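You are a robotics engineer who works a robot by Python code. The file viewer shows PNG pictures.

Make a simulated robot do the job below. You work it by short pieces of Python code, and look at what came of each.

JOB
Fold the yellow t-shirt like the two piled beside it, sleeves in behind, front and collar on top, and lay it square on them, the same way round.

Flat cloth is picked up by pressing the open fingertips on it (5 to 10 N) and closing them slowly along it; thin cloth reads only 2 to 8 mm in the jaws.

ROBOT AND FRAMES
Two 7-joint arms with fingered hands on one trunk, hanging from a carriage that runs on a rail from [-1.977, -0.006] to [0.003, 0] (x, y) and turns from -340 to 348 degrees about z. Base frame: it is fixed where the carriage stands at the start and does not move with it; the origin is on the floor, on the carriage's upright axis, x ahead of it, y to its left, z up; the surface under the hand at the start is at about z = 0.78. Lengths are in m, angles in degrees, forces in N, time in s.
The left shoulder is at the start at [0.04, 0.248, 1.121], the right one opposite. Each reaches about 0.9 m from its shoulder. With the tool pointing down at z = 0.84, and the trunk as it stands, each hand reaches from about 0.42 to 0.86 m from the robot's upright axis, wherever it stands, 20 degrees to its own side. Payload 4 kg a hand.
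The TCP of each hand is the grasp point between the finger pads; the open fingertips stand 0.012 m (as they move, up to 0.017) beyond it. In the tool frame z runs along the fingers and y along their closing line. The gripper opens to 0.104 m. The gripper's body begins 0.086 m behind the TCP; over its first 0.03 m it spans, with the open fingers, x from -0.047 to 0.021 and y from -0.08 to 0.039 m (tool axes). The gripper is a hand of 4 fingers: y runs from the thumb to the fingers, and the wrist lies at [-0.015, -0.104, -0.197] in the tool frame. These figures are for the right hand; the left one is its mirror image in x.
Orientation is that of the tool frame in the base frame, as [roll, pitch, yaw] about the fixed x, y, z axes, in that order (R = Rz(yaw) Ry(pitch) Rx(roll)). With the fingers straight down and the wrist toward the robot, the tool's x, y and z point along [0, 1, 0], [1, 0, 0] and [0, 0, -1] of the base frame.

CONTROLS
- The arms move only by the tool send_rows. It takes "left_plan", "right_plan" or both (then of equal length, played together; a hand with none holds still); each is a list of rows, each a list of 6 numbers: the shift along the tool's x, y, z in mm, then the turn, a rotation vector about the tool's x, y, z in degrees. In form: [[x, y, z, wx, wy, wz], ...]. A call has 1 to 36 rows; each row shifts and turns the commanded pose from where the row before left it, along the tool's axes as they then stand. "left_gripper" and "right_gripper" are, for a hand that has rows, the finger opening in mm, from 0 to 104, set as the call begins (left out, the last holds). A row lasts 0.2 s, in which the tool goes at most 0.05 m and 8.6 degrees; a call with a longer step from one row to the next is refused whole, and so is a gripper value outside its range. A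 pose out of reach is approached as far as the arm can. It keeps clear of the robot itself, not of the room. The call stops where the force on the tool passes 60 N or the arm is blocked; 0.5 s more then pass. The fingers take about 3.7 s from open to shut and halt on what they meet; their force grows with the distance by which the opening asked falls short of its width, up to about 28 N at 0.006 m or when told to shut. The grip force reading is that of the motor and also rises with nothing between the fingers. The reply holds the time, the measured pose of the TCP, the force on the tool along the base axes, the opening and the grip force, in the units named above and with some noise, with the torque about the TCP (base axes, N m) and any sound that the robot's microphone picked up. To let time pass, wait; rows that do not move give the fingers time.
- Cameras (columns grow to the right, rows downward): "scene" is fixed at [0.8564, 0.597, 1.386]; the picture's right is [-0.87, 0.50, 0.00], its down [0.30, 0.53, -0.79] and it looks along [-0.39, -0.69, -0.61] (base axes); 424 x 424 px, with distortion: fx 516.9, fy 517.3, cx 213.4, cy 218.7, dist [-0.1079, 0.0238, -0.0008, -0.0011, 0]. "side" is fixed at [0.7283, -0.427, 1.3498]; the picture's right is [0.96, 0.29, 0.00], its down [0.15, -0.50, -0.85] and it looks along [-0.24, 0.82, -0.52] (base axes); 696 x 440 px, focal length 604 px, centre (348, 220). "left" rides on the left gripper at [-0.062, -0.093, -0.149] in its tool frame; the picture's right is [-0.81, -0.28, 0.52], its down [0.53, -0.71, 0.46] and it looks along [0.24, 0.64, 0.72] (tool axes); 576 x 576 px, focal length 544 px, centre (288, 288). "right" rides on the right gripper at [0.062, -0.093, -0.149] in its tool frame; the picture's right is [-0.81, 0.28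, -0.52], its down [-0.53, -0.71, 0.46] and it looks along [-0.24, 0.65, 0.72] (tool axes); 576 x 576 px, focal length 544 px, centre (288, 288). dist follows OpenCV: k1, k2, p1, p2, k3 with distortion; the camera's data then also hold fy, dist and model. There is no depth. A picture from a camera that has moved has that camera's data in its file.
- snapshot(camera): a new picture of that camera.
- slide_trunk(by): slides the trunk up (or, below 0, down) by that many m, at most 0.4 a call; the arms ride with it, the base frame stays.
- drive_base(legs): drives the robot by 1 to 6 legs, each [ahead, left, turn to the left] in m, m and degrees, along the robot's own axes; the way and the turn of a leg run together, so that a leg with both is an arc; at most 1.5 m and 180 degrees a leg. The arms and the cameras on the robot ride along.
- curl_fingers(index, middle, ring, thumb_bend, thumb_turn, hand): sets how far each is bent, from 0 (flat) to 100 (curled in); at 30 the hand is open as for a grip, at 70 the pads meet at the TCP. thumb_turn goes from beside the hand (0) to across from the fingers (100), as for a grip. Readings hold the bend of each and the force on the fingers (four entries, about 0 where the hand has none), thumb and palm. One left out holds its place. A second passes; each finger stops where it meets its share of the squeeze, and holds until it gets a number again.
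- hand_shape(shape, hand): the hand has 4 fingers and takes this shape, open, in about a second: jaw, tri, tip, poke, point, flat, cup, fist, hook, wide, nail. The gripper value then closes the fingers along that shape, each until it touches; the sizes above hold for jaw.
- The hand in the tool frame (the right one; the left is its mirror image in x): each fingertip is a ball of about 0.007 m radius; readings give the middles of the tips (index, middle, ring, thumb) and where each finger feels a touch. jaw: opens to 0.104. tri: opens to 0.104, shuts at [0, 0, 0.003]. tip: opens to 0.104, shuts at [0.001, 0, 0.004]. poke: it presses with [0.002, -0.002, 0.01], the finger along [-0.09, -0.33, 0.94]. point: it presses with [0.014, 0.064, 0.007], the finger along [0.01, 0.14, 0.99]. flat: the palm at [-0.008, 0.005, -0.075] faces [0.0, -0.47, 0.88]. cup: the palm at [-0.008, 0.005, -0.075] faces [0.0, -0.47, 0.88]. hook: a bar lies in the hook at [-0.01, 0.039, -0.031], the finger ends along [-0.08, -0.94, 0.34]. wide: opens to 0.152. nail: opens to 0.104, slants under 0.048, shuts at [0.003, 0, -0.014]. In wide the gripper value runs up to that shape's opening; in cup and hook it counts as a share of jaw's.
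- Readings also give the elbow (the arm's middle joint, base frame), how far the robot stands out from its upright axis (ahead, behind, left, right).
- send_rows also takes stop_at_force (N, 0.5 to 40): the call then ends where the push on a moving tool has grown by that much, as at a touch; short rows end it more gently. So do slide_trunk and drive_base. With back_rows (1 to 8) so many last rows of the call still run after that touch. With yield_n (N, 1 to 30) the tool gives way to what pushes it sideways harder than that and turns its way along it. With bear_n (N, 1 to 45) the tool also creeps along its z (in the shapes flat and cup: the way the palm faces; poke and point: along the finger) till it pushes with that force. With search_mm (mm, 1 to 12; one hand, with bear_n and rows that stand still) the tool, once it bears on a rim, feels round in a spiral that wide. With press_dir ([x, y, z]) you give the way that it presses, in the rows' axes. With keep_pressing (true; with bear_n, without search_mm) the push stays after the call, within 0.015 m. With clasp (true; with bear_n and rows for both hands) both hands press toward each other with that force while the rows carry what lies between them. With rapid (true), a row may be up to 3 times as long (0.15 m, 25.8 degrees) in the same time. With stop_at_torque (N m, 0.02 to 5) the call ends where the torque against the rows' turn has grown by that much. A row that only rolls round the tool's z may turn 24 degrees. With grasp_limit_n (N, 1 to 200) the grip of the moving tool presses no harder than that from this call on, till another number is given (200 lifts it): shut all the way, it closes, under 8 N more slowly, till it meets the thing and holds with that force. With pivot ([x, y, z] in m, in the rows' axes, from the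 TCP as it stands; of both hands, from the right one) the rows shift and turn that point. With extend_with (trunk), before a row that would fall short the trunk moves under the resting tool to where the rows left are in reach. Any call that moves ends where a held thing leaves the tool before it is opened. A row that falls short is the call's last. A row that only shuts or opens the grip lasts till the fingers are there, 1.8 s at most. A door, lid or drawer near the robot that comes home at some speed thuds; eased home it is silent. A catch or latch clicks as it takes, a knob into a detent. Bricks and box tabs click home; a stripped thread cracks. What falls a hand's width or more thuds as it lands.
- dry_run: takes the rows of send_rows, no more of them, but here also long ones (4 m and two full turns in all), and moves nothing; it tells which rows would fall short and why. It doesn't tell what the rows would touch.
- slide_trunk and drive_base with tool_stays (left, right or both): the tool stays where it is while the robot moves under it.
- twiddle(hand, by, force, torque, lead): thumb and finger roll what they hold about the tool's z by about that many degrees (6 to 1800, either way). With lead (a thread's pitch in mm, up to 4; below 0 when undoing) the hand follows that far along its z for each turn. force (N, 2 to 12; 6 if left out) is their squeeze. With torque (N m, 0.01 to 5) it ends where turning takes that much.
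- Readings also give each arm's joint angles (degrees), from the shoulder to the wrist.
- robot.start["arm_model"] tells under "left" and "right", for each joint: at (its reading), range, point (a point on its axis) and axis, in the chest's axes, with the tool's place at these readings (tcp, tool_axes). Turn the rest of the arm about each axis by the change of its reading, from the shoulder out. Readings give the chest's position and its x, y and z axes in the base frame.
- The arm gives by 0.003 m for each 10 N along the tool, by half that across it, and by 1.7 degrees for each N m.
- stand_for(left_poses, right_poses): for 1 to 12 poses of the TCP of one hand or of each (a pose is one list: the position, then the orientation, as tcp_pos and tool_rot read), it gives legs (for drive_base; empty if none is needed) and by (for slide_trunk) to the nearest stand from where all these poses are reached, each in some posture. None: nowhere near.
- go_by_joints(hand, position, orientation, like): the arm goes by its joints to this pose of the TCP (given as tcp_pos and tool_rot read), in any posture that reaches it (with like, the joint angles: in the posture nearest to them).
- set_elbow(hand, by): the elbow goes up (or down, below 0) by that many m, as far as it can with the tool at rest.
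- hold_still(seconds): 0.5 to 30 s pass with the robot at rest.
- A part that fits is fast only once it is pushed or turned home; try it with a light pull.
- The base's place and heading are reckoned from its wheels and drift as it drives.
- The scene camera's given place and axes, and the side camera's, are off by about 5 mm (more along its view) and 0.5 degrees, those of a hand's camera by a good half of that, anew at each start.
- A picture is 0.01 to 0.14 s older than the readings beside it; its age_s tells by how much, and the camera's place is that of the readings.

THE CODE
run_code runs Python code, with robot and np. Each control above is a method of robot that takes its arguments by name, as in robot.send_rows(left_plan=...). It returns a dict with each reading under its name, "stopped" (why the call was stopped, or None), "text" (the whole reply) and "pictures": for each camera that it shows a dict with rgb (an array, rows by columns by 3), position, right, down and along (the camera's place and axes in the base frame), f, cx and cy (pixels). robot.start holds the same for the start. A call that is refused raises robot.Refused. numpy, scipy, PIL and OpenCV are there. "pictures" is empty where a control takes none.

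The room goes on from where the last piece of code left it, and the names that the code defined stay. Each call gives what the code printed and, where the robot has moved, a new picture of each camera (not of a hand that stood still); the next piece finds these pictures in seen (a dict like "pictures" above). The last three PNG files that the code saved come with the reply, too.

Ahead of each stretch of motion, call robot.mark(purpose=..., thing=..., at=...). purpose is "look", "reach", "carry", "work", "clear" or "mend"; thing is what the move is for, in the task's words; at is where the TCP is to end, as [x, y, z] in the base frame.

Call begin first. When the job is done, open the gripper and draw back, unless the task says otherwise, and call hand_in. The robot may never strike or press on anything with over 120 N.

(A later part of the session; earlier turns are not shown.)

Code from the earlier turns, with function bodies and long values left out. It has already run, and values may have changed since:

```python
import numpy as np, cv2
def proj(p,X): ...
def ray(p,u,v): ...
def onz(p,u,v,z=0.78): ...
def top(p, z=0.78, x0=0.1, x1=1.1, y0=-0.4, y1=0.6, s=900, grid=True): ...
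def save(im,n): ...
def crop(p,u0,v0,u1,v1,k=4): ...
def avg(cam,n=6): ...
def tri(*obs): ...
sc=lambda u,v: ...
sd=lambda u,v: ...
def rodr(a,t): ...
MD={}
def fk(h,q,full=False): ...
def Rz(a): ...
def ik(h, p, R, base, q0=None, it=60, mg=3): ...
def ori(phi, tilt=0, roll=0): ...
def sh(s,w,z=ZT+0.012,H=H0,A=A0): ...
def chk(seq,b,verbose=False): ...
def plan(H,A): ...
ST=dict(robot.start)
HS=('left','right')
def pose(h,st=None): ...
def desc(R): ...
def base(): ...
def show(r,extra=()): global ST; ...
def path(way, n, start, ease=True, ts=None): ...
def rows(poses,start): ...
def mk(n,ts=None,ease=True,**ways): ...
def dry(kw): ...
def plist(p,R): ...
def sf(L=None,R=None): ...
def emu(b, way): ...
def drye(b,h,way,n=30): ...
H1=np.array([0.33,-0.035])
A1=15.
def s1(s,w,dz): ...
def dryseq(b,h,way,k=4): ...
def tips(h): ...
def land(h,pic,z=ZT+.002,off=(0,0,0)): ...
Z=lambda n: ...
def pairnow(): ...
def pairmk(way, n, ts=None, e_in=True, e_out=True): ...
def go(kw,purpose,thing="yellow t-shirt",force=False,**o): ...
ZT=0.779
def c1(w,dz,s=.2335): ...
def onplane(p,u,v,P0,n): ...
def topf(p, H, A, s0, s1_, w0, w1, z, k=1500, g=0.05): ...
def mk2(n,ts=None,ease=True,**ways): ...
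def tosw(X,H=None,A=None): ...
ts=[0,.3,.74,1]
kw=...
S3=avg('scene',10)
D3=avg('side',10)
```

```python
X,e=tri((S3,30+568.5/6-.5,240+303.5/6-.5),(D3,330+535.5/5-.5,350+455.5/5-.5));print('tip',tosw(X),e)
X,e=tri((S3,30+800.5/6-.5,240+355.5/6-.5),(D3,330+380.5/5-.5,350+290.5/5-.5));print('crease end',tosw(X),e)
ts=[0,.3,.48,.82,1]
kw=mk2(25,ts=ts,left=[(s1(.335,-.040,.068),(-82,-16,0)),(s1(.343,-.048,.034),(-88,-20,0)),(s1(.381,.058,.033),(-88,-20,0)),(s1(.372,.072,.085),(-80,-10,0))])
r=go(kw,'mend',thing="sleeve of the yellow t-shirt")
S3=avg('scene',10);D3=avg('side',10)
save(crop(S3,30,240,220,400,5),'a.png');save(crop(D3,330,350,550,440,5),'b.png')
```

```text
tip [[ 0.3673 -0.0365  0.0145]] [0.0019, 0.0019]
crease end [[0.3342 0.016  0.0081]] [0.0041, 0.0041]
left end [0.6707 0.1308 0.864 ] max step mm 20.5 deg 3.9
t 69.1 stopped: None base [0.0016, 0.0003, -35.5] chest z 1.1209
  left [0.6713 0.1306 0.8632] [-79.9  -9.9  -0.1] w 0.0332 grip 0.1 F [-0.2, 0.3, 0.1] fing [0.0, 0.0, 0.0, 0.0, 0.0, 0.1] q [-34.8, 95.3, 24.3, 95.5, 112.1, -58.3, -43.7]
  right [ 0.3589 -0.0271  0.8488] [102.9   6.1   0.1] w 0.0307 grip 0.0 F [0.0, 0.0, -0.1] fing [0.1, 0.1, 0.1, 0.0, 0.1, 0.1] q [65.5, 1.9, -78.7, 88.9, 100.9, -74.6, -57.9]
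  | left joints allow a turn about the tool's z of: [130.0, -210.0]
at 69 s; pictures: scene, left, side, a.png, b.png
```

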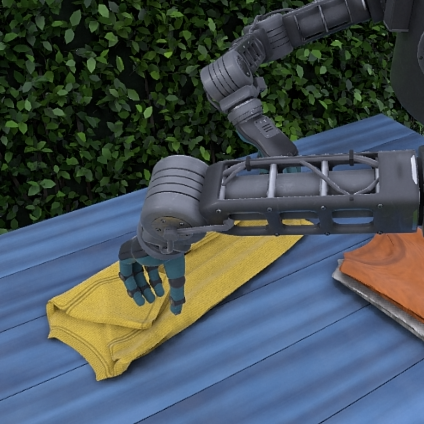

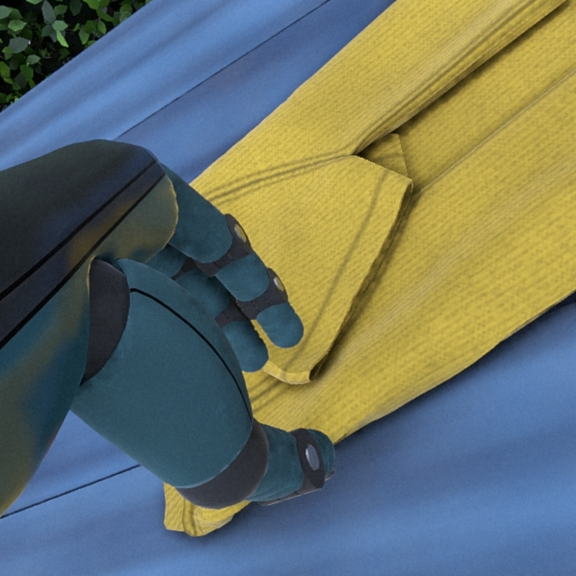

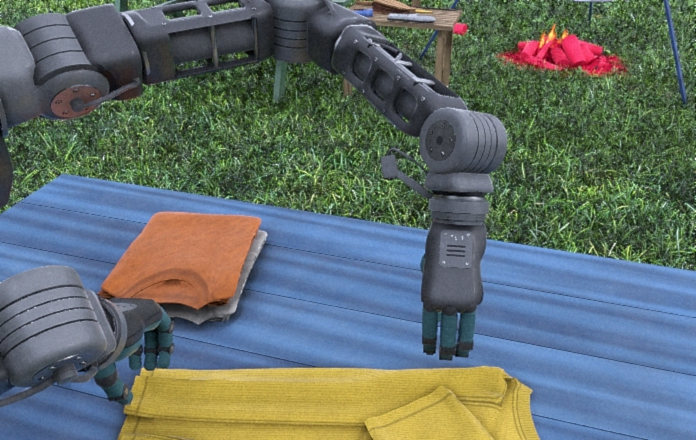

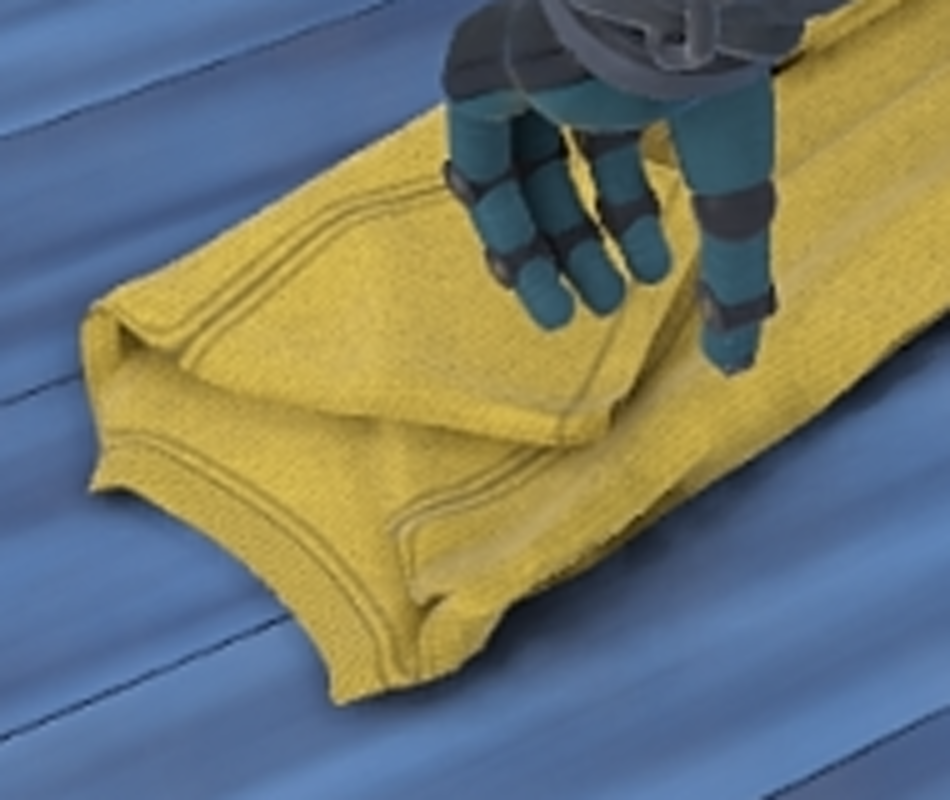

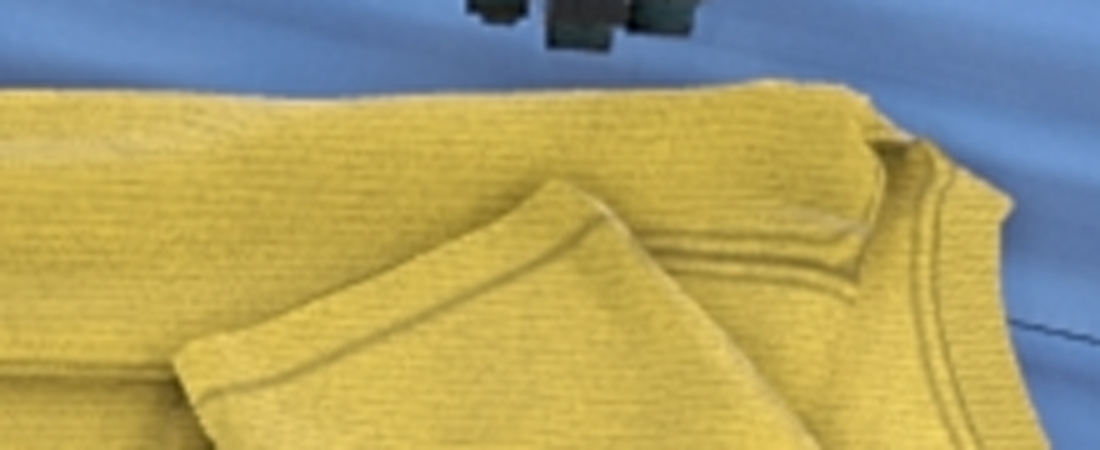

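```python
sc5=lambda u,v:(S3,30+(u+.5)/5-.5,240+(v+.5)/5-.5)
sd5=lambda u,v:(D3,330+(u+.5)/5-.5,350+(v+.5)/5-.5)
for n,a,b_ in (('collar tip1',(338,703),(1015,205)),('seam end',(392,528),(858,278)),('sleeve2 tip',(605,437),(555,180)),('neck',(412,682),(925,143)),('lobe top',(445,595),(865,135))):
    X,e=tri(sc5(*a),sd5(*b_));print(n,tosw(X),e)
for n,a,z in (('tip2',(92,490),.778),('shoulder2',(85,320),.788),('lobe',(492,640),.783),('lobe',(470,670),.783),('fold1',(700,495),.783),('fold1',(900,350),.783),('fold2',(200,240),.788),('fold2',(400,125),.788)):
    print(n,tosw(onz(*sc5(*a),z)))
L3=avg('left',4);save(crop(L3,140,400,400,560,4),'a.png')
save(crop(S3,80,330,170,395,11),'b.png')
```

```text
collar tip1 [[ 0.4943  0.0588 -0.0051]] [0.0053, 0.0053]
seam end [[0.4491 0.0264 0.0035]] [0.0042, 0.0042]
sleeve2 tip [[0.382  0.0486 0.0093]] [0.0007, 0.0007]
neck [[0.4755 0.0724 0.0011]] [0.0036, 0.0036]
lobe top [[0.4563 0.0633 0.0134]] [0.0044, 0.0044]
tip2 [[ 0.5003 -0.0501 -0.001 ]]
shoulder2 [[ 0.4688 -0.1029  0.009 ]]
lobe [[0.4486 0.0798 0.004 ]]
lobe [[0.4592 0.0836 0.004 ]]
fold1 [[0.3729 0.0817 0.004 ]]
fold1 [[0.2909 0.0823 0.004 ]]
fold2 [[ 0.423  -0.1076  0.009 ]]
fold2 [[ 0.3437 -0.1066  0.009 ]]
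at 69 s; pictures: a.png, b.png
```

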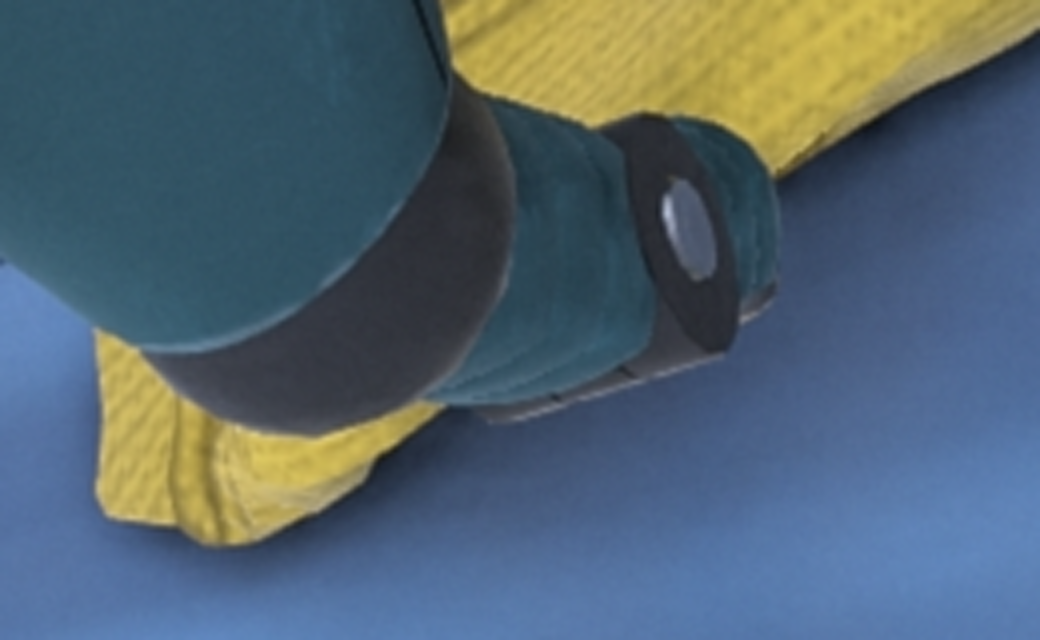

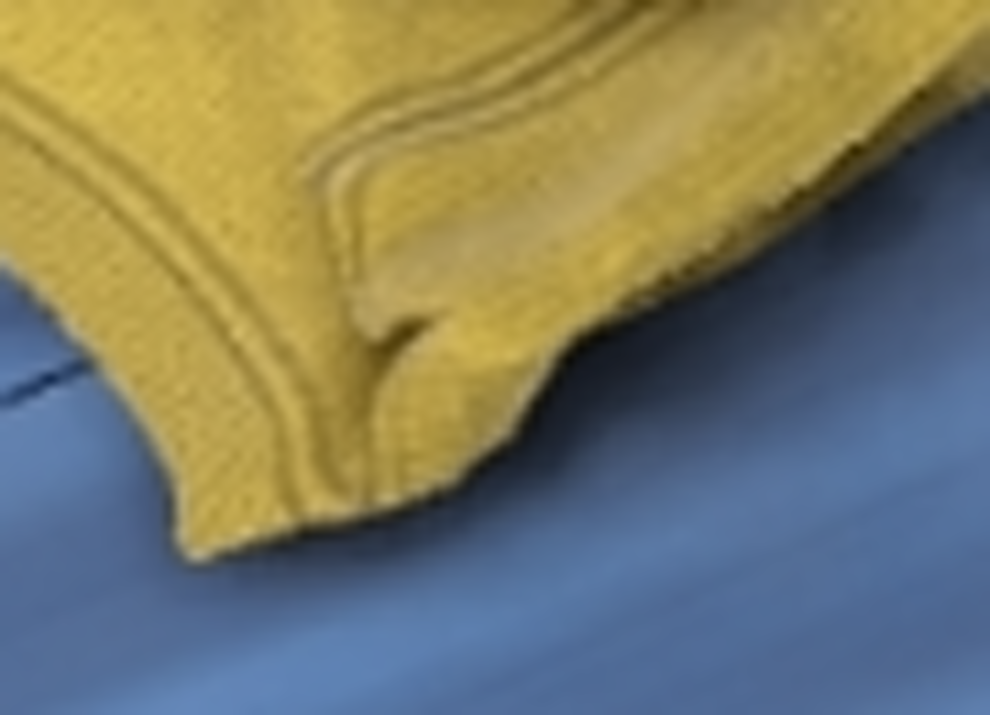

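```python
def ikseq(b,h,W,q=None):
    q=np.array(ST[h+'_joint angles']) if q is None else q;out=[]
    for p,a in W:
        best=None
        for q0 in (q,MD[h]['at'],np.array([40,60,-30,90,90,-50,0.]),np.array([70,20,-80,90,60,-80,60.])):
            qq,e,pts=ik(h,p,ori(*a),b,q0,it=100)
            if best is None or e<best[1]-1e-3:best=(qq,e,pts)
        q=best[0];out.append('%s e%.0f'%(q.round(0).astype(int),best[1]*1e3))
    return out
WL=[(s1(.04,.054,.06),(-7,1,0)),(s1(.04,.054,.012),(-7,1,0)),(s1(.24,.054,.2),(-7,10,0)),(s1(.455,.054,.03),(-7,20,0))]
WR=[(s1(.04,-.086,.06),(37,1,0)),(s1(.04,-.086,.012),(37,1,0)),(s1(.24,-.086,.2),(37,10,0)),(s1(.455,-.086,.03),(37,20,0))]
PL=[(s1(.26,.054,.06),(-148,1,0)),(s1(.26,.054,.015),(-148,1,0)),(s1(.24,.054,.29),(-140,-10,0))]
PR=[(s1(.26,-.086,.06),(25,1,0)),(s1(.26,-.086,.015),(25,1,0)),(s1(.24,-.086,.29),(35,0,0))]
for hd in (-5,3,10):
    b=(0.0016,hd,1.12);print('heading',hd)
    print(' L',*ikseq(b,'left',WL+PL),sep='\n    ');print(' R',*ikseq(b,'right',WR+PR),sep='\n    ')
```

```text
heading -5
 L
    [  47   35  -74  141   20 -108   81] e5
    [  44   38  -79  139   13 -101   82] e0
    [ 64  43 -56 123  38 -93  61] e0
    [ 55  35 -63  80  20 -47  52] e0
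    [  77   24  -79   58  113 -100 -107] e0
    [  73   23  -81   55  111  -98 -111] e0
    [  96   28  -73   71  117 -108  -81] e0
 R
    [ 59  54 -75 136  46 -65  41] e0
    [ 54  54 -79 132  39 -60  41] e0
    [ 76  33 -68 101  62 -63  25] e0
    [ 73 -12 -59  10  90 -29 -45] e4
    [ 79  27 -88  91  55 -56  42] e0
    [ 75  26 -90  88  51 -52  43] e0
    [ 98  28 -77  90  82 -72  24] e0
heading 3
 L
    [  49   29  -76  137   20 -104   76] e0
    [ 46  31 -81 134  14 -98  77] e0
    [ 66  32 -59 116  36 -91  57] e0
    [ 59  22 -65  69  22 -44  47] e0
    [  79    7  -80   41  110 -104 -115] e0
    [  76    5  -81   36  109 -102 -119] e0
    [  97   14  -73   59  115 -110  -87] e0
 R
    [ 55  65 -73 141  44 -63  45] e4
    [ 50  64 -77 139  35 -59  47] e0
    [ 73  45 -65 109  61 -64  29] e0
    [ 68  13 -70  45  73 -28 -10] e0
    [ 68  38 -75  99  48 -64  42] e0
    [ 64  37 -77  97  44 -59  43] e0
    [ 88  37 -65  98  74 -81  27] e0
heading 10
 L
    [  51   23  -78  132   21 -101   73] e0
    [ 48  25 -82 129  16 -95  74] e0
    [ 68  23 -62 110  36 -88  54] e0
    [ 63  11 -67  58  25 -40  42] e0
    [  81  -15  -80   10  105 -109 -129] e5
    [  78  -16  -81    7  104 -105 -133] e10
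    [  99    0  -75   45  114 -112  -95] e0
 R
    [ 54  73 -72 141  48 -60  46] e28
    [ 47  73 -76 141  34 -56  51] e12
    [ 71  56 -63 116  61 -64  33] e0
    [ 65  27 -71  59  64 -28   4] e0
    [ 63  48 -70 106  47 -66  45] e0
    [ 59  47 -72 104  42 -61  46] e0
    [ 84  46 -60 105  73 -84  29] e0
at 69 s; pictures: none, as the robot has not moved
```

```python
robot.mark(purpose="reach",thing="hem of the yellow t-shirt",at=[float(x) for x in s1(.04,-.086,.012)])
r=show(robot.drive_base(legs=[[0,0,35.0]],tool_stays="both"))
print(ST['left_elbow'],ST['right_elbow'])
```

```text
t 72.7 stopped: None base [-0.0072, 0.0005, -14.0] chest z 1.1207
  left [0.669  0.1375 0.8634] [-79.   -9.8  -0.2] w 0.0332 grip 0.1 F [0.0, 0.1, 0.0] fing [0.0, 0.0, 0.1, 0.0, 0.0, 0.0] q [-66.7, 137.4, 43.5, 75.0, 141.3, -49.9, -58.3]
  right [ 0.3594 -0.0232  0.8486] [103.3   5.9  -0.1] w 0.0307 grip 0.0 F [0.0, 0.2, -0.1] fing [0.0, 0.0, 0.0, 0.0, 0.0, 0.1] q [62.6, 27.1, -74.5, 108.3, 96.6, -67.3, -45.2]
  | cut short: leg 1
[0.3829, 0.37, 1.1999] [0.2119, -0.4351, 0.9888]
at 73 s; pictures: scene, right, left, side
```

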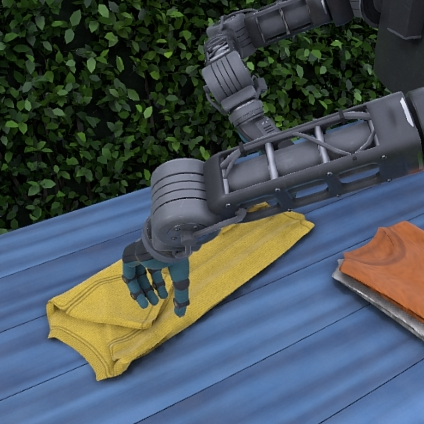

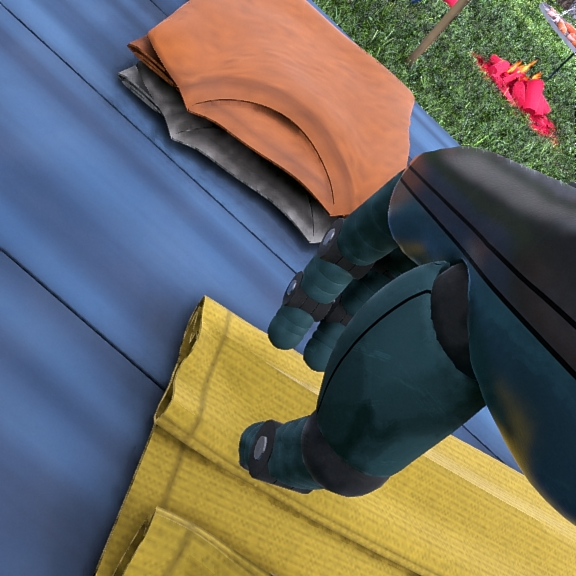

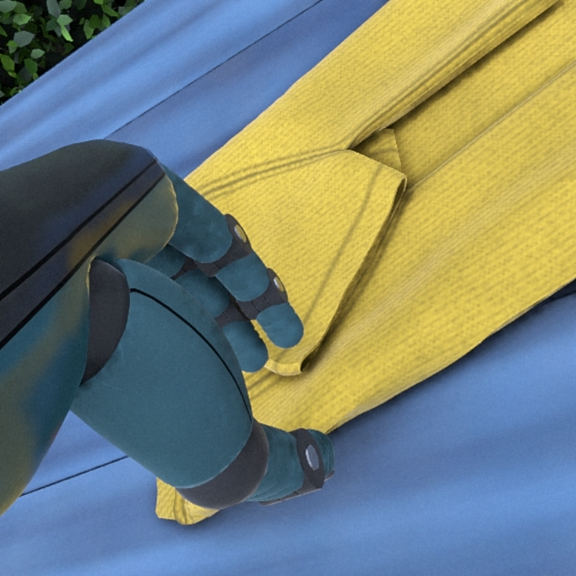

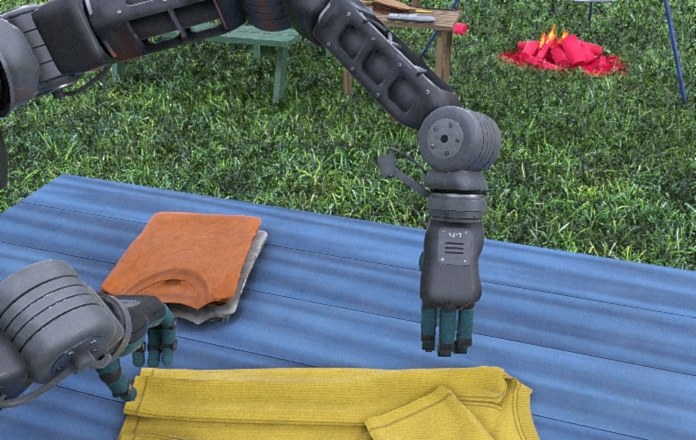

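```python
WL=[(s1(.04,.054,.06),(-12,1,0)),(s1(.04,.054,.012),(-12,1,0)),(s1(.24,.054,.2),(-10,10,0)),(s1(.455,.054,.03),(-7,20,0))]
WR=[(s1(.04,-.086,.06),(42,1,0)),(s1(.04,-.086,.012),(42,1,0)),(s1(.24,-.086,.2),(40,10,0)),(s1(.455,-.086,.03),(37,20,0))]
b=base()
print(dryseq(b,'left',WL[:2],6));print(dryseq(b,'left',WL,6));print(dryseq(b,'right',WR[:2],6));print(dryseq(b,'right',WR,6))
kw=mk2(18,left=[(s1(.15,.075,.11),(-40,0,0)),(s1(.04,.054,.06),(-12,1,0))],right=[(s1(.035,-.07,.075),(65,2,0)),(s1(.04,-.086,.06),(42,1,0))])
d=dry(kw);print({k:v for k,v in d.items() if k not in('text','pictures')})
```

```text
left hand would fall short: row 7, 8 (row 7: joint 4 at its end (1 is at the shoulder); short by 0.014 m and 3.0 degrees; the last pose is in reach with the trunk moved by 0.05 m; with extend_with the robot looks for a place from which the rows are in reach) | left 
left hand would fall short: row 7, 8, 25, 26 (row 7: joint 4 at its end (1 is at the shoulder); short by 0.014 m and 3.0 degrees; another posture of the arm reaches the last pose; with extend_with the robot looks for a place from which the rows are in reach) | left 
every row is in reach | right 
right hand would fall short: row 25, 26 (row 25: the arm is stretched; short by 0.009 m and 0.0 degrees; no clear posture reaches the last pose from here; with extend_with the robot looks for a place from which the rows are in reach) | right 
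left end [0.3547 0.0275 0.839 ] max step mm 23.8 deg 4.9
right end [ 0.3909 -0.1077  0.839 ] max step mm 8.2 deg 4.7
left hand would fall short: row 13, 14, 15, 16, 17, 18 (row 13: joint 4 at its end (1 is at the shoulder); short by 0.008 m and 2.0 degrees; the last pose is in reach with the trunk moved by 0.1 m; with extend_with the robot looks for a place from which the rows are in reach)
left fingertips at the last pose, as now bent (base frame): [[0.376, 0.017, 0.835], [0.38, 0.033, 0.835], [0.383, 0.049, 0.838], [0.331, 0.032, 0.836]]
right fingertips at the last pose, as now bent (base frame): [[0.403, -0.089, 0.835], [0.415, -0.101, 0.835], [0.427, -0.113, 0.839], [0.374, -0.123, 0.836]]
{'stopped': None, 'left hand would fall short': 'row 13, 14, 15, 16, 17, 18 (row 13: joint 4 at its end (1 is at the shoulder); short by 0.008 m and 2.0 degrees; the last pose is in reach with the trunk moved by 0.1 m; with extend_with the robot looks for a place from which the rows are in reach)', 'left fingertips at the last pose, as now bent (base frame)': [[0.376, 0.017, 0.835], [0.38, 0.033, 0.835], [0.383, 0.049, 0.838], [0.331, 0.032, 0.836]], 'right fingertips at the last pose, as now bent (base frame)': [[0.403, -0.089, 0.835], [0.415, -0.101, 0.835], [0.427, -0.113, 0.839], [0.374, -0.123, 0.836]]}
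at 73 s; pictures: scene, side
```

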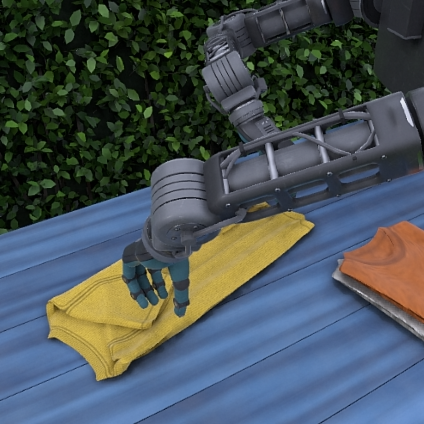

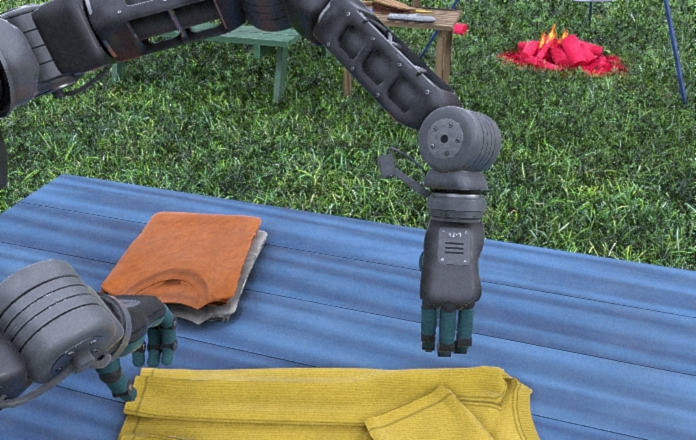

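```python
b=base();q0=np.array(ST['left_joint angles'])
def wfk(h,q,b):
    p,R,pts,_=fk(h,q,True);o=np.array([b[0],0,b[2]]);return Rz(b[1])@p+o,Rz(b[1])@R,pts@Rz(b[1]).T+o
print(wfk('left',q0,b)[0],pose('left')[0])
for tgt,a in ((s1(.16,.09,.14),(-35,0,0)),(s1(.12,.08,.12),(-25,0,0)),(s1(.2,.11,.14),(-40,0,0))):
  for qi in ([50,50,-60,120,40,-80,40],[30,60,-40,120,50,-70,30]):
    q1,e,pts=ik('left',tgt,ori(*a),b,qi,it=150);print('target',tgt,q1.round(0),round(e*1e3,1),'elbow',pts[3].round(2))
    for t in (.2,.4,.6,.8):
        p,R,pts=wfk('left',q0+(q1-q0)*t,b);print('    ',t,p.round(3),desc(R).round(0),'elbow',pts[3].round(2))
print(pose('right')[0],wfk('right',np.array(ST['right_joint angles']),b)[2].round(2))
```

```text
[0.6618 0.1389 0.8637] [0.669  0.1375 0.8634]
target [0.4613 0.0933 0.919 ] [ 48.  70. -47. 138.  59. -74.  42.] 0.1 elbow [0.27 0.49 1.05]
     0.2 [0.625 0.297 0.908] [-59. -21.   3.] elbow [0.3  0.45 1.24]
     0.4 [0.558 0.368 0.902] [-43. -24.   3.] elbow [0.23 0.51 1.22]
     0.6 [0.51  0.337 0.871] [-34. -22.   1.] elbow [0.2  0.54 1.16]
     0.8 [0.489 0.229 0.869] [-32. -14.  -1.] elbow [0.21 0.53 1.09]
target [0.4613 0.0933 0.919 ] [ 35.  64. -33. 138.  56. -80.  38.] 0.1 elbow [0.27 0.48 1.01]
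     0.2 [0.619 0.291 0.9  ] [-61. -21.   1.] elbow [0.31 0.45 1.23]
     0.4 [0.551 0.359 0.89 ] [-46. -25.   1.] elbow [0.24 0.51 1.2 ]
     0.6 [0.503 0.33  0.862] [-37. -23.  -0.] elbow [0.2  0.54 1.14]
     0.8 [0.483 0.228 0.862] [-34. -15.  -0.] elbow [0.21 0.53 1.06]
target [0.4252 0.0733 0.899 ] [ 48.  62. -52. 141.  49. -86.  58.] 14.9 elbow [0.3  0.46 1.02]
     0.2 [0.609 0.314 0.896] [-57. -24.   1.] elbow [0.3  0.46 1.23]
     0.4 [0.527 0.384 0.874] [-38. -30.   1.] elbow [0.23 0.52 1.2 ]
     0.6 [0.475 0.337 0.834] [-28. -29.  -0.] elbow [0.2  0.54 1.13]
     0.8 [0.459 0.213 0.834] [-24. -21.   0.] elbow [0.23 0.52 1.05]
target [0.4252 0.0733 0.899 ] [ 37.  56. -40. 141.  45. -91.  52.] 14.9 elbow [0.29 0.45 0.98]
     0.2 [0.604 0.312 0.888] [-59. -24.  -0.] elbow [0.3  0.46 1.23]
     0.4 [0.52  0.38  0.863] [-42. -31.  -1.] elbow [0.23 0.52 1.19]
     0.6 [0.467 0.337 0.823] [-31. -31.  -0.] elbow [0.2  0.54 1.11]
     0.8 [0.453 0.215 0.826] [-26. -22.   1.] elbow [0.22 0.51 1.02]
target [0.4947 0.123  0.919 ] [ 48.  75. -46. 132.  67. -66.  29.] 0.2 elbow [0.26 0.51 1.07]
     0.2 [0.638 0.292 0.916] [-60. -19.   5.] elbow [0.31 0.44 1.24]
     0.4 [0.581 0.37  0.918] [-45. -20.   5.] elbow [0.24 0.5  1.23]
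     0.6 [0.537 0.351 0.89 ] [-36. -17.   2.] elbow [0.2  0.54 1.17]
     0.8 [0.517 0.255 0.882] [-36. -11.  -1.] elbow [0.21 0.54 1.11]
target [0.4947 0.123  0.919 ] [ 34.  70. -30. 132.  65. -71.  26.] 0.0 elbow [0.25 0.5  1.03]
     0.2 [0.633 0.284 0.907] [-62. -19.   3.] elbow [0.31 0.45 1.23]
     0.4 [0.576 0.357 0.907] [-48. -21.   3.] elbow [0.24 0.5  1.21]
     0.6 [0.532 0.341 0.882] [-40. -19.   1.] elbow [0.2  0.54 1.16]
     0.8 [0.513 0.251 0.877] [-38. -12.  -1.] elbow [0.21 0.53 1.08]
[ 0.3594 -0.0232  0.8486] [[-0.01 -0.18  1.12]
 [-0.03 -0.25  1.12]
 [ 0.04 -0.31  1.08]
 [ 0.21 -0.43  0.99]
 [ 0.28 -0.35  1.  ]
 [ 0.4  -0.14  1.03]
 [ 0.39 -0.1   0.99]]
at 73 s; pictures: none, as the robot has not moved
```

```python
tgt=s1(.18,.10,.14);a=(-35,0,0)
q1,e,pts=ik('left',tgt,ori(*a),base(),[48,70,-47,135,59,-74,42],it=150);print(q1.round(0),e)
pp=plist(tgt,ori(*a))
robot.mark(purpose="reach",thing="hem of the yellow t-shirt",at=[float(x) for x in s1(.04,.054,.012)])
r=show(robot.go_by_joints(hand='left',position=pp[:3],orientation=pp[3:],like=[float(x) for x in q1]))
print(ST['left_elbow'])
if ST['left_joint angles'][0]>0:
    r=show(robot.drive_base(legs=[[0,0,13.0]],tool_stays="both"))
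```

```text
[ 48.  72. -46. 136.  61. -71.  39.] 2.2600524390174205e-05
t 77.3 stopped: None base [-0.0073, 0.0005, -14.0] chest z 1.1207
  left [0.4775 0.1081 0.9186] [-35.   -0.1  -0.3] w 0.0332 grip 0.0 F [-0.1, 0.0, -0.1] fing [0.0, 0.0, 0.0, 0.1, 0.0, 0.0] q [44.7, 72.7, -43.2, 136.9, 61.1, -71.3, 39.2]
  right [ 0.3595 -0.023   0.8487] [103.4   5.9  -0.1] w 0.0307 grip 0.0 F [0.0, -0.1, 0.1] fing [0.0, 0.0, 0.1, 0.0, 0.0, 0.1] q [62.6, 27.1, -74.5, 108.2, 96.6, -67.3, -45.2]
[0.268, 0.5018, 1.054]
t 79.8 stopped: None base [-0.0014, -0.0006, -1.0] chest z 1.1216
  left [0.4776 0.1074 0.919 ] [-35.   -0.   -0.1] w 0.0332 grip 0.1 F [-0.2, 0.0, 0.0] fing [0.0, 0.0, 0.1, 0.0, 0.1, 0.0] q [53.7, 49.7, -51.5, 126.1, 57.2, -78.3, 30.8]
  right [ 0.3593 -0.0237  0.8487] [103.4   5.9  -0.2] w 0.0307 grip 0.0 F [0.0, 0.1, 0.1] fing [0.0, 0.0, 0.1, 0.0, 0.1, 0.0] q [58.5, 44.1, -70.7, 119.9, 94.3, -62.5, -38.8]
at 80 s; pictures: scene, left, side
```

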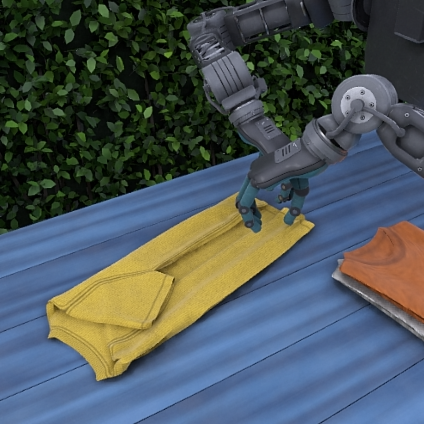

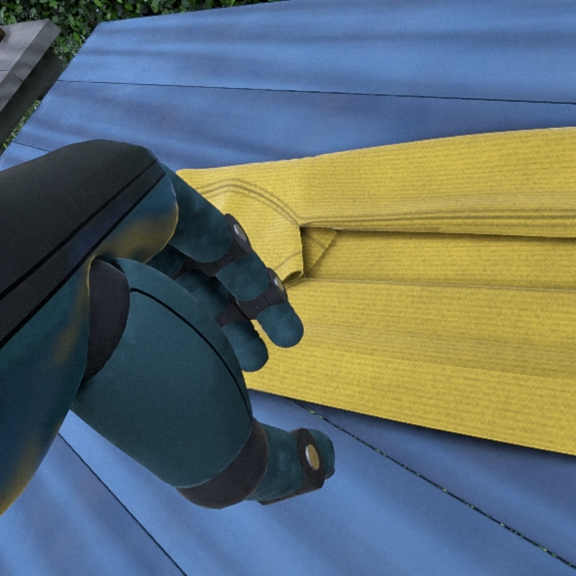

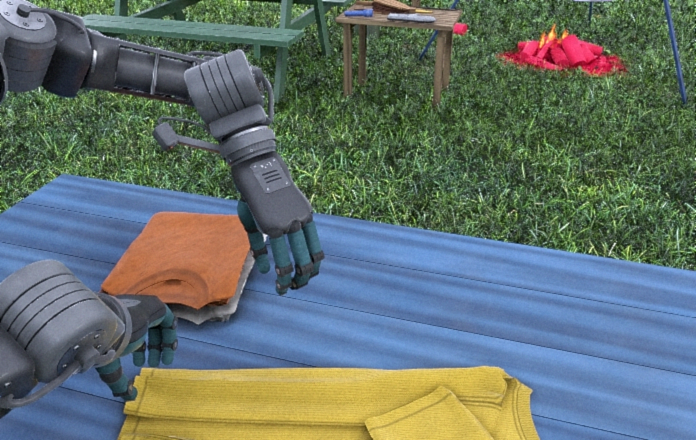

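```python
gl=(.040,.048);gr=(.046,-.079)
WL=[(s1(*gl,.05),(-12,1,0)),(s1(*gl,.012),(-12,1,0)),(s1(.24,gl[1],.2),(-10,10,0)),(s1(.45,gl[1],.03),(-9,20,0))]
WR=[(s1(*gr,.05),(42,1,0)),(s1(*gr,.012),(42,1,0)),(s1(.24,gr[1],.2),(40,10,0)),(s1(.45,gr[1],.03),(39,22,0))]
print(dryseq(base(),'left',WL,6));print(dryseq(base(),'right',WR,6))
kw=mk2(14,ts=[0,.6,1],left=[(s1(.085,.064,.095),(-20,1,0)),(s1(*gl,.045),(-12,1,0))],right=[(s1(.044,-.07,.064),(62,2,0)),(s1(*gr,.045),(42,1,0))])
r=go(kw,'reach',thing="hem of the yellow t-shirt",left_gripper=42,right_gripper=42)
if r:
    save(np.hstack([land('left',avg('left',2),ZT+.005),land('right',avg('right',2),ZT+.005)]),'a.png')
```

```text
every row is in reach | left 
every row is in reach | right 
left end [0.3562 0.0217 0.824 ] max step mm 16.1 deg 2.2
right end [ 0.3949 -0.0994  0.824 ] max step mm 13.4 deg 6.2
t 83.1 stopped: None base [-0.0014, -0.0006, -1.0] chest z 1.1219
  left [0.3562 0.0216 0.8235] [-12.3   1.1   0. ] w 0.0418 grip 0.1 F [-0.3, 0.2, 0.0] fing [0.0, 0.0, 0.1, 0.0, 0.0, 0.0] q [43.4, 33.6, -73.1, 138.3, 16.7, -100.0, 71.5]
  right [ 0.3945 -0.0996  0.8239] [41.9  1.1  0.2] w 0.0409 grip 0.1 F [0.4, 0.1, 0.1] fing [0.1, 0.0, 0.0, 0.0, 0.0, 0.0] q [49.7, 57.0, -68.9, 135.4, 45.2, -62.5, 34.4]
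  | left joints allow a turn about the tool's z of: [260.0, -20.0]
  | right joints allow a turn about the tool's z of: [120.0, -210.0]
at 83 s; pictures: scene, right, left, side, a.png
```

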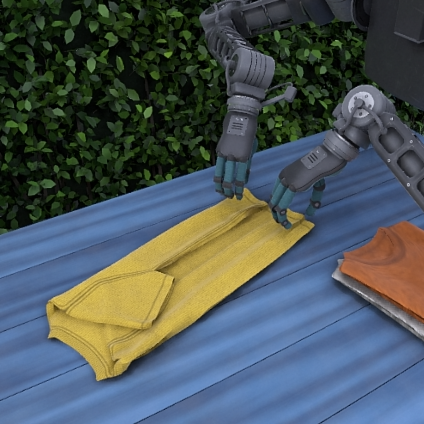

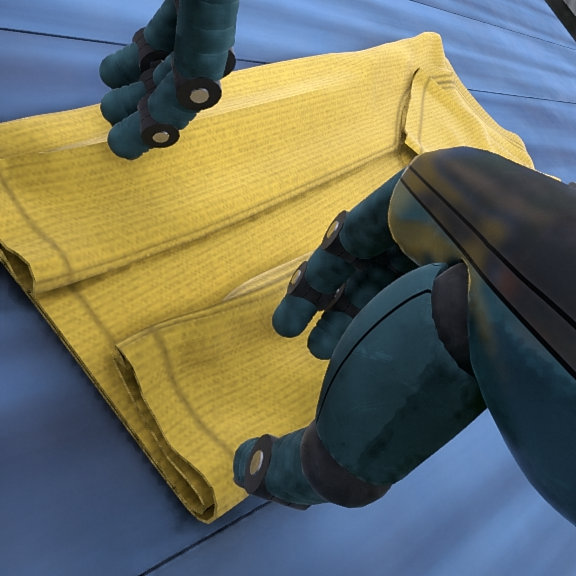

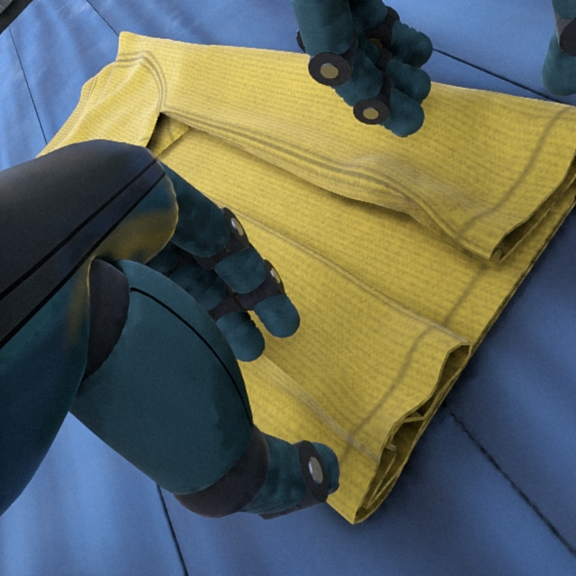

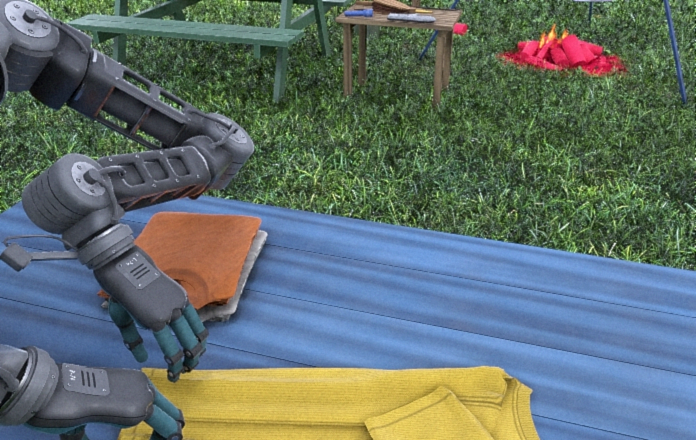

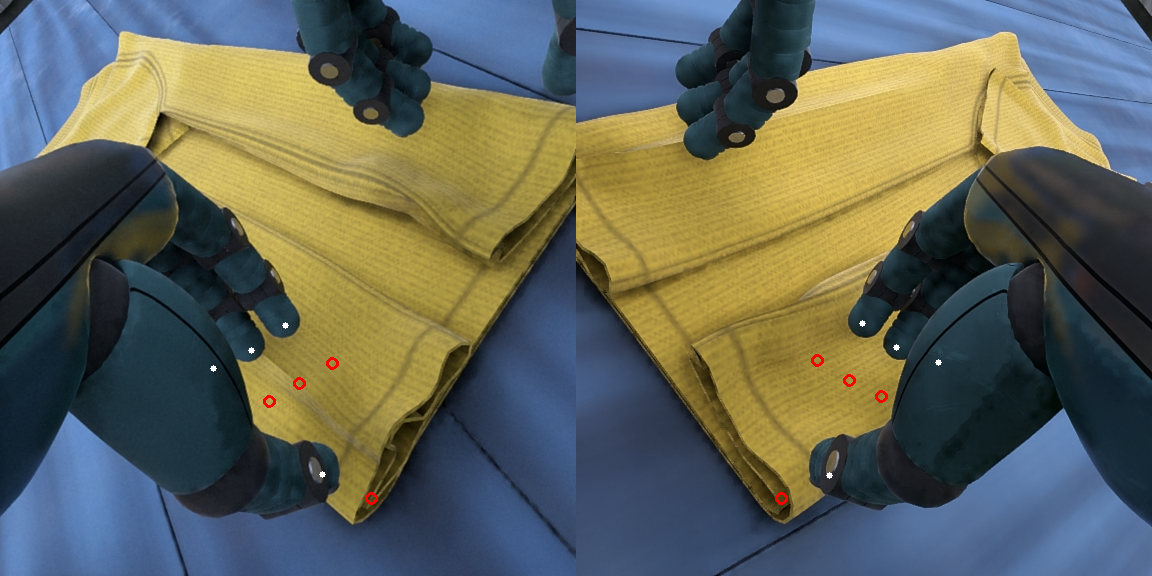

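```python
kw=mk2(5,left=[(s1(.045,.048,.0155),(-12,1,0))],right=[(s1(.049,-.079,.0145),(42,1,0))])
r=go(kw,'reach',thing="hem of the yellow t-shirt")
r=show(robot.send_rows(left_plan=Z(6),right_plan=Z(6),bear_n=7))
print(tosw(tips('left')),tosw(tips('right')))
ok=all(ST[h+'_wrist_force'][2]>4.5 for h in HS)
if ok:
    robot.mark(purpose="work",thing="hem of the yellow t-shirt",at=[float(x) for x in pose('right')[0]])
    r=show(robot.send_rows(left_plan=Z(9),right_plan=Z(9),bear_n=7,left_gripper=0,right_gripper=0))
    print(tosw(tips('left')),tosw(tips('right')))
    save(topf(avg('scene'),H1,A1,-.05,.56,-.18,.15,ZT,1700),'a.png')
    save(np.hstack([crop(avg('left',3),220,320,420,540,3),crop(avg('right',3),156,320,356,540,3)]),'c.png')
```

```text
left end [0.361  0.023  0.7945] max step mm 7.5 deg 0.1
right end [ 0.3978 -0.0986  0.7935] max step mm 7.8 deg 0.1
t 84.7 stopped: None base [-0.0014, -0.0006, -1.0] chest z 1.1226
  left [0.3611 0.0227 0.7955] [-11.8   1.1   0. ] w 0.0428 grip 0.0 F [-0.8, 0.3, 2.8] fing [0.0, 0.0, 0.0, 0.0, 0.0, 0.0] q [41.2, 34.7, -75.1, 135.6, 13.3, -95.8, 72.0]
  right [ 0.3984 -0.0988  0.7941] [42.   0.8 -0.2] w 0.0415 grip 0.1 F [-0.7, 0.4, 3.8] fing [0.0, 0.0, 0.0, 0.0, 0.0, 0.0] q [48.0, 56.1, -71.9, 132.6, 41.2, -59.5, 34.3]
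  | left joints allow a turn about the tool's z of: [260.0, -20.0]
  | right joints allow a turn about the tool's z of: [70.0, -210.0]
t 86.4 stopped: None base [-0.0014, -0.0006, -1.0] chest z 1.1226
  left [0.3607 0.0229 0.795 ] [-11.9   1.   -0.1] w 0.0428 grip 0.0 F [-0.8, 0.2, 4.5] fing [0.1, 0.0, 0.0, 0.1, 0.0, 0.0] q [41.0, 34.8, -75.1, 135.7, 13.3, -95.7, 71.9]
  right [ 0.3987 -0.0988  0.7935] [42.   0.7 -0.2] w 0.0428 grip 0.1 F [-1.5, 0.1, 8.0] fing [0.0, 0.1, 0.0, 0.0, 0.0, 0.0] q [48.0, 55.9, -71.9, 132.4, 41.2, -59.7, 34.3]
  | left_mean force: [-1.14, 0.53, 6.15]
  | right_mean force: [-1.2, 0.33, 6.39]
  | left joints allow a turn about the tool's z of: [260.0, -20.0]
  | right joints allow a turn about the tool's z of: [70.0, -210.0]
[[0.0669 0.0304 0.0134]
 [0.0742 0.0454 0.0126]
 [0.0815 0.0598 0.0152]
 [0.0183 0.0603 0.0123]] [[ 0.0721 -0.0617  0.0111]
 [ 0.0797 -0.0764  0.0103]
 [ 0.0882 -0.0905  0.0147]
 [ 0.0243 -0.0935  0.0109]]
at 86 s; pictures: scene, right, left, side
```

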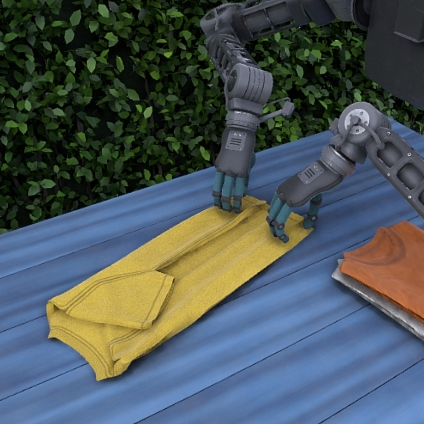

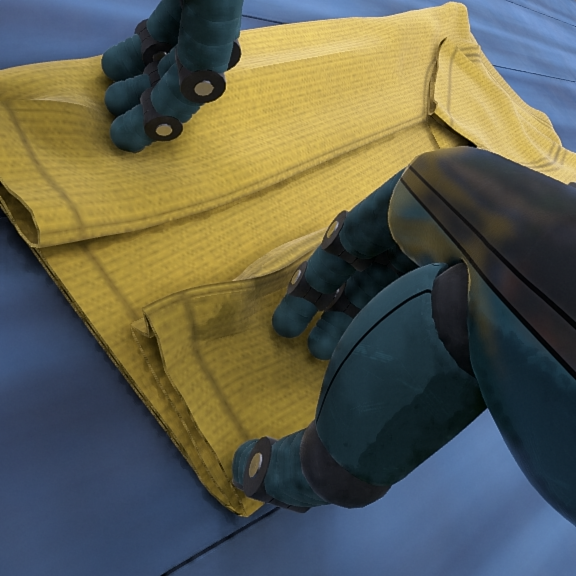

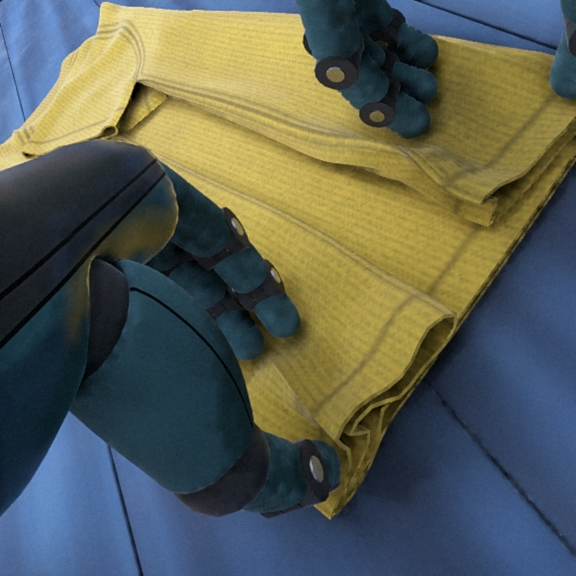

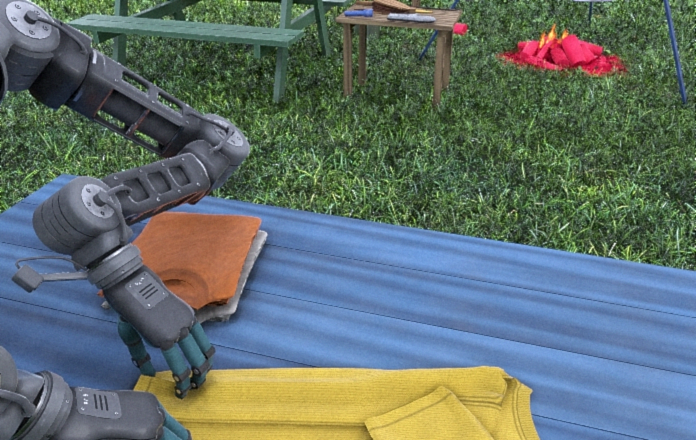

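```python
robot.mark(purpose="work",thing="hem of the yellow t-shirt",at=[float(x) for x in pose('right')[0]])
r=show(robot.send_rows(left_plan=Z(9),right_plan=Z(9),bear_n=7,left_gripper=0,right_gripper=0))
print(tosw(tips('left')),tosw(tips('right')))
save(topf(avg('scene'),H1,A1,-.05,.56,-.18,.15,ZT,1700),'a.png')
save(np.hstack([crop(avg('left',3),220,320,420,540,3),crop(avg('right',3),156,320,356,540,3)]),'c.png')
```

```text
t 90.4 stopped: None base [-0.0014, -0.0006, -1.0] chest z 1.1227
  left [0.3628 0.023  0.7948] [-11.8   0.9   0. ] w 0.0 grip 27.9 F [0.2, -0.7, 7.5] fing [0.1, 0.0, 0.1, 0.0, 0.1, 0.0] q [41.1, 34.7, -74.9, 135.4, 13.5, -95.7, 71.8]
  right [ 0.3987 -0.0977  0.7946] [42.1  1.1 -0.2] w 0.0 grip 28.0 F [-1.3, 1.4, 6.9] fing [0.0, 0.1, 0.1, 0.1, 0.0, 0.0] q [47.9, 56.0, -71.8, 132.6, 41.0, -59.4, 34.3]
  | left_mean force: [0.15, -0.78, 7.0]
  | right_mean force: [-0.77, 1.21, 7.09]
  | left joints allow a turn about the tool's z of: [260.0, -20.0]
  | right joints allow a turn about the tool's z of: [70.0, -210.0]
[[0.0448 0.042  0.0114]
 [0.0519 0.0575 0.0122]
 [0.0593 0.0732 0.0159]
 [0.0321 0.0537 0.0119]] [[ 0.0509 -0.0709  0.0109]
 [ 0.0597 -0.0886  0.0099]
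 [ 0.0632 -0.1029  0.0157]
 [ 0.0409 -0.0849  0.0114]]
at 90 s; pictures: scene, right, left, side, a.png, c.png
```

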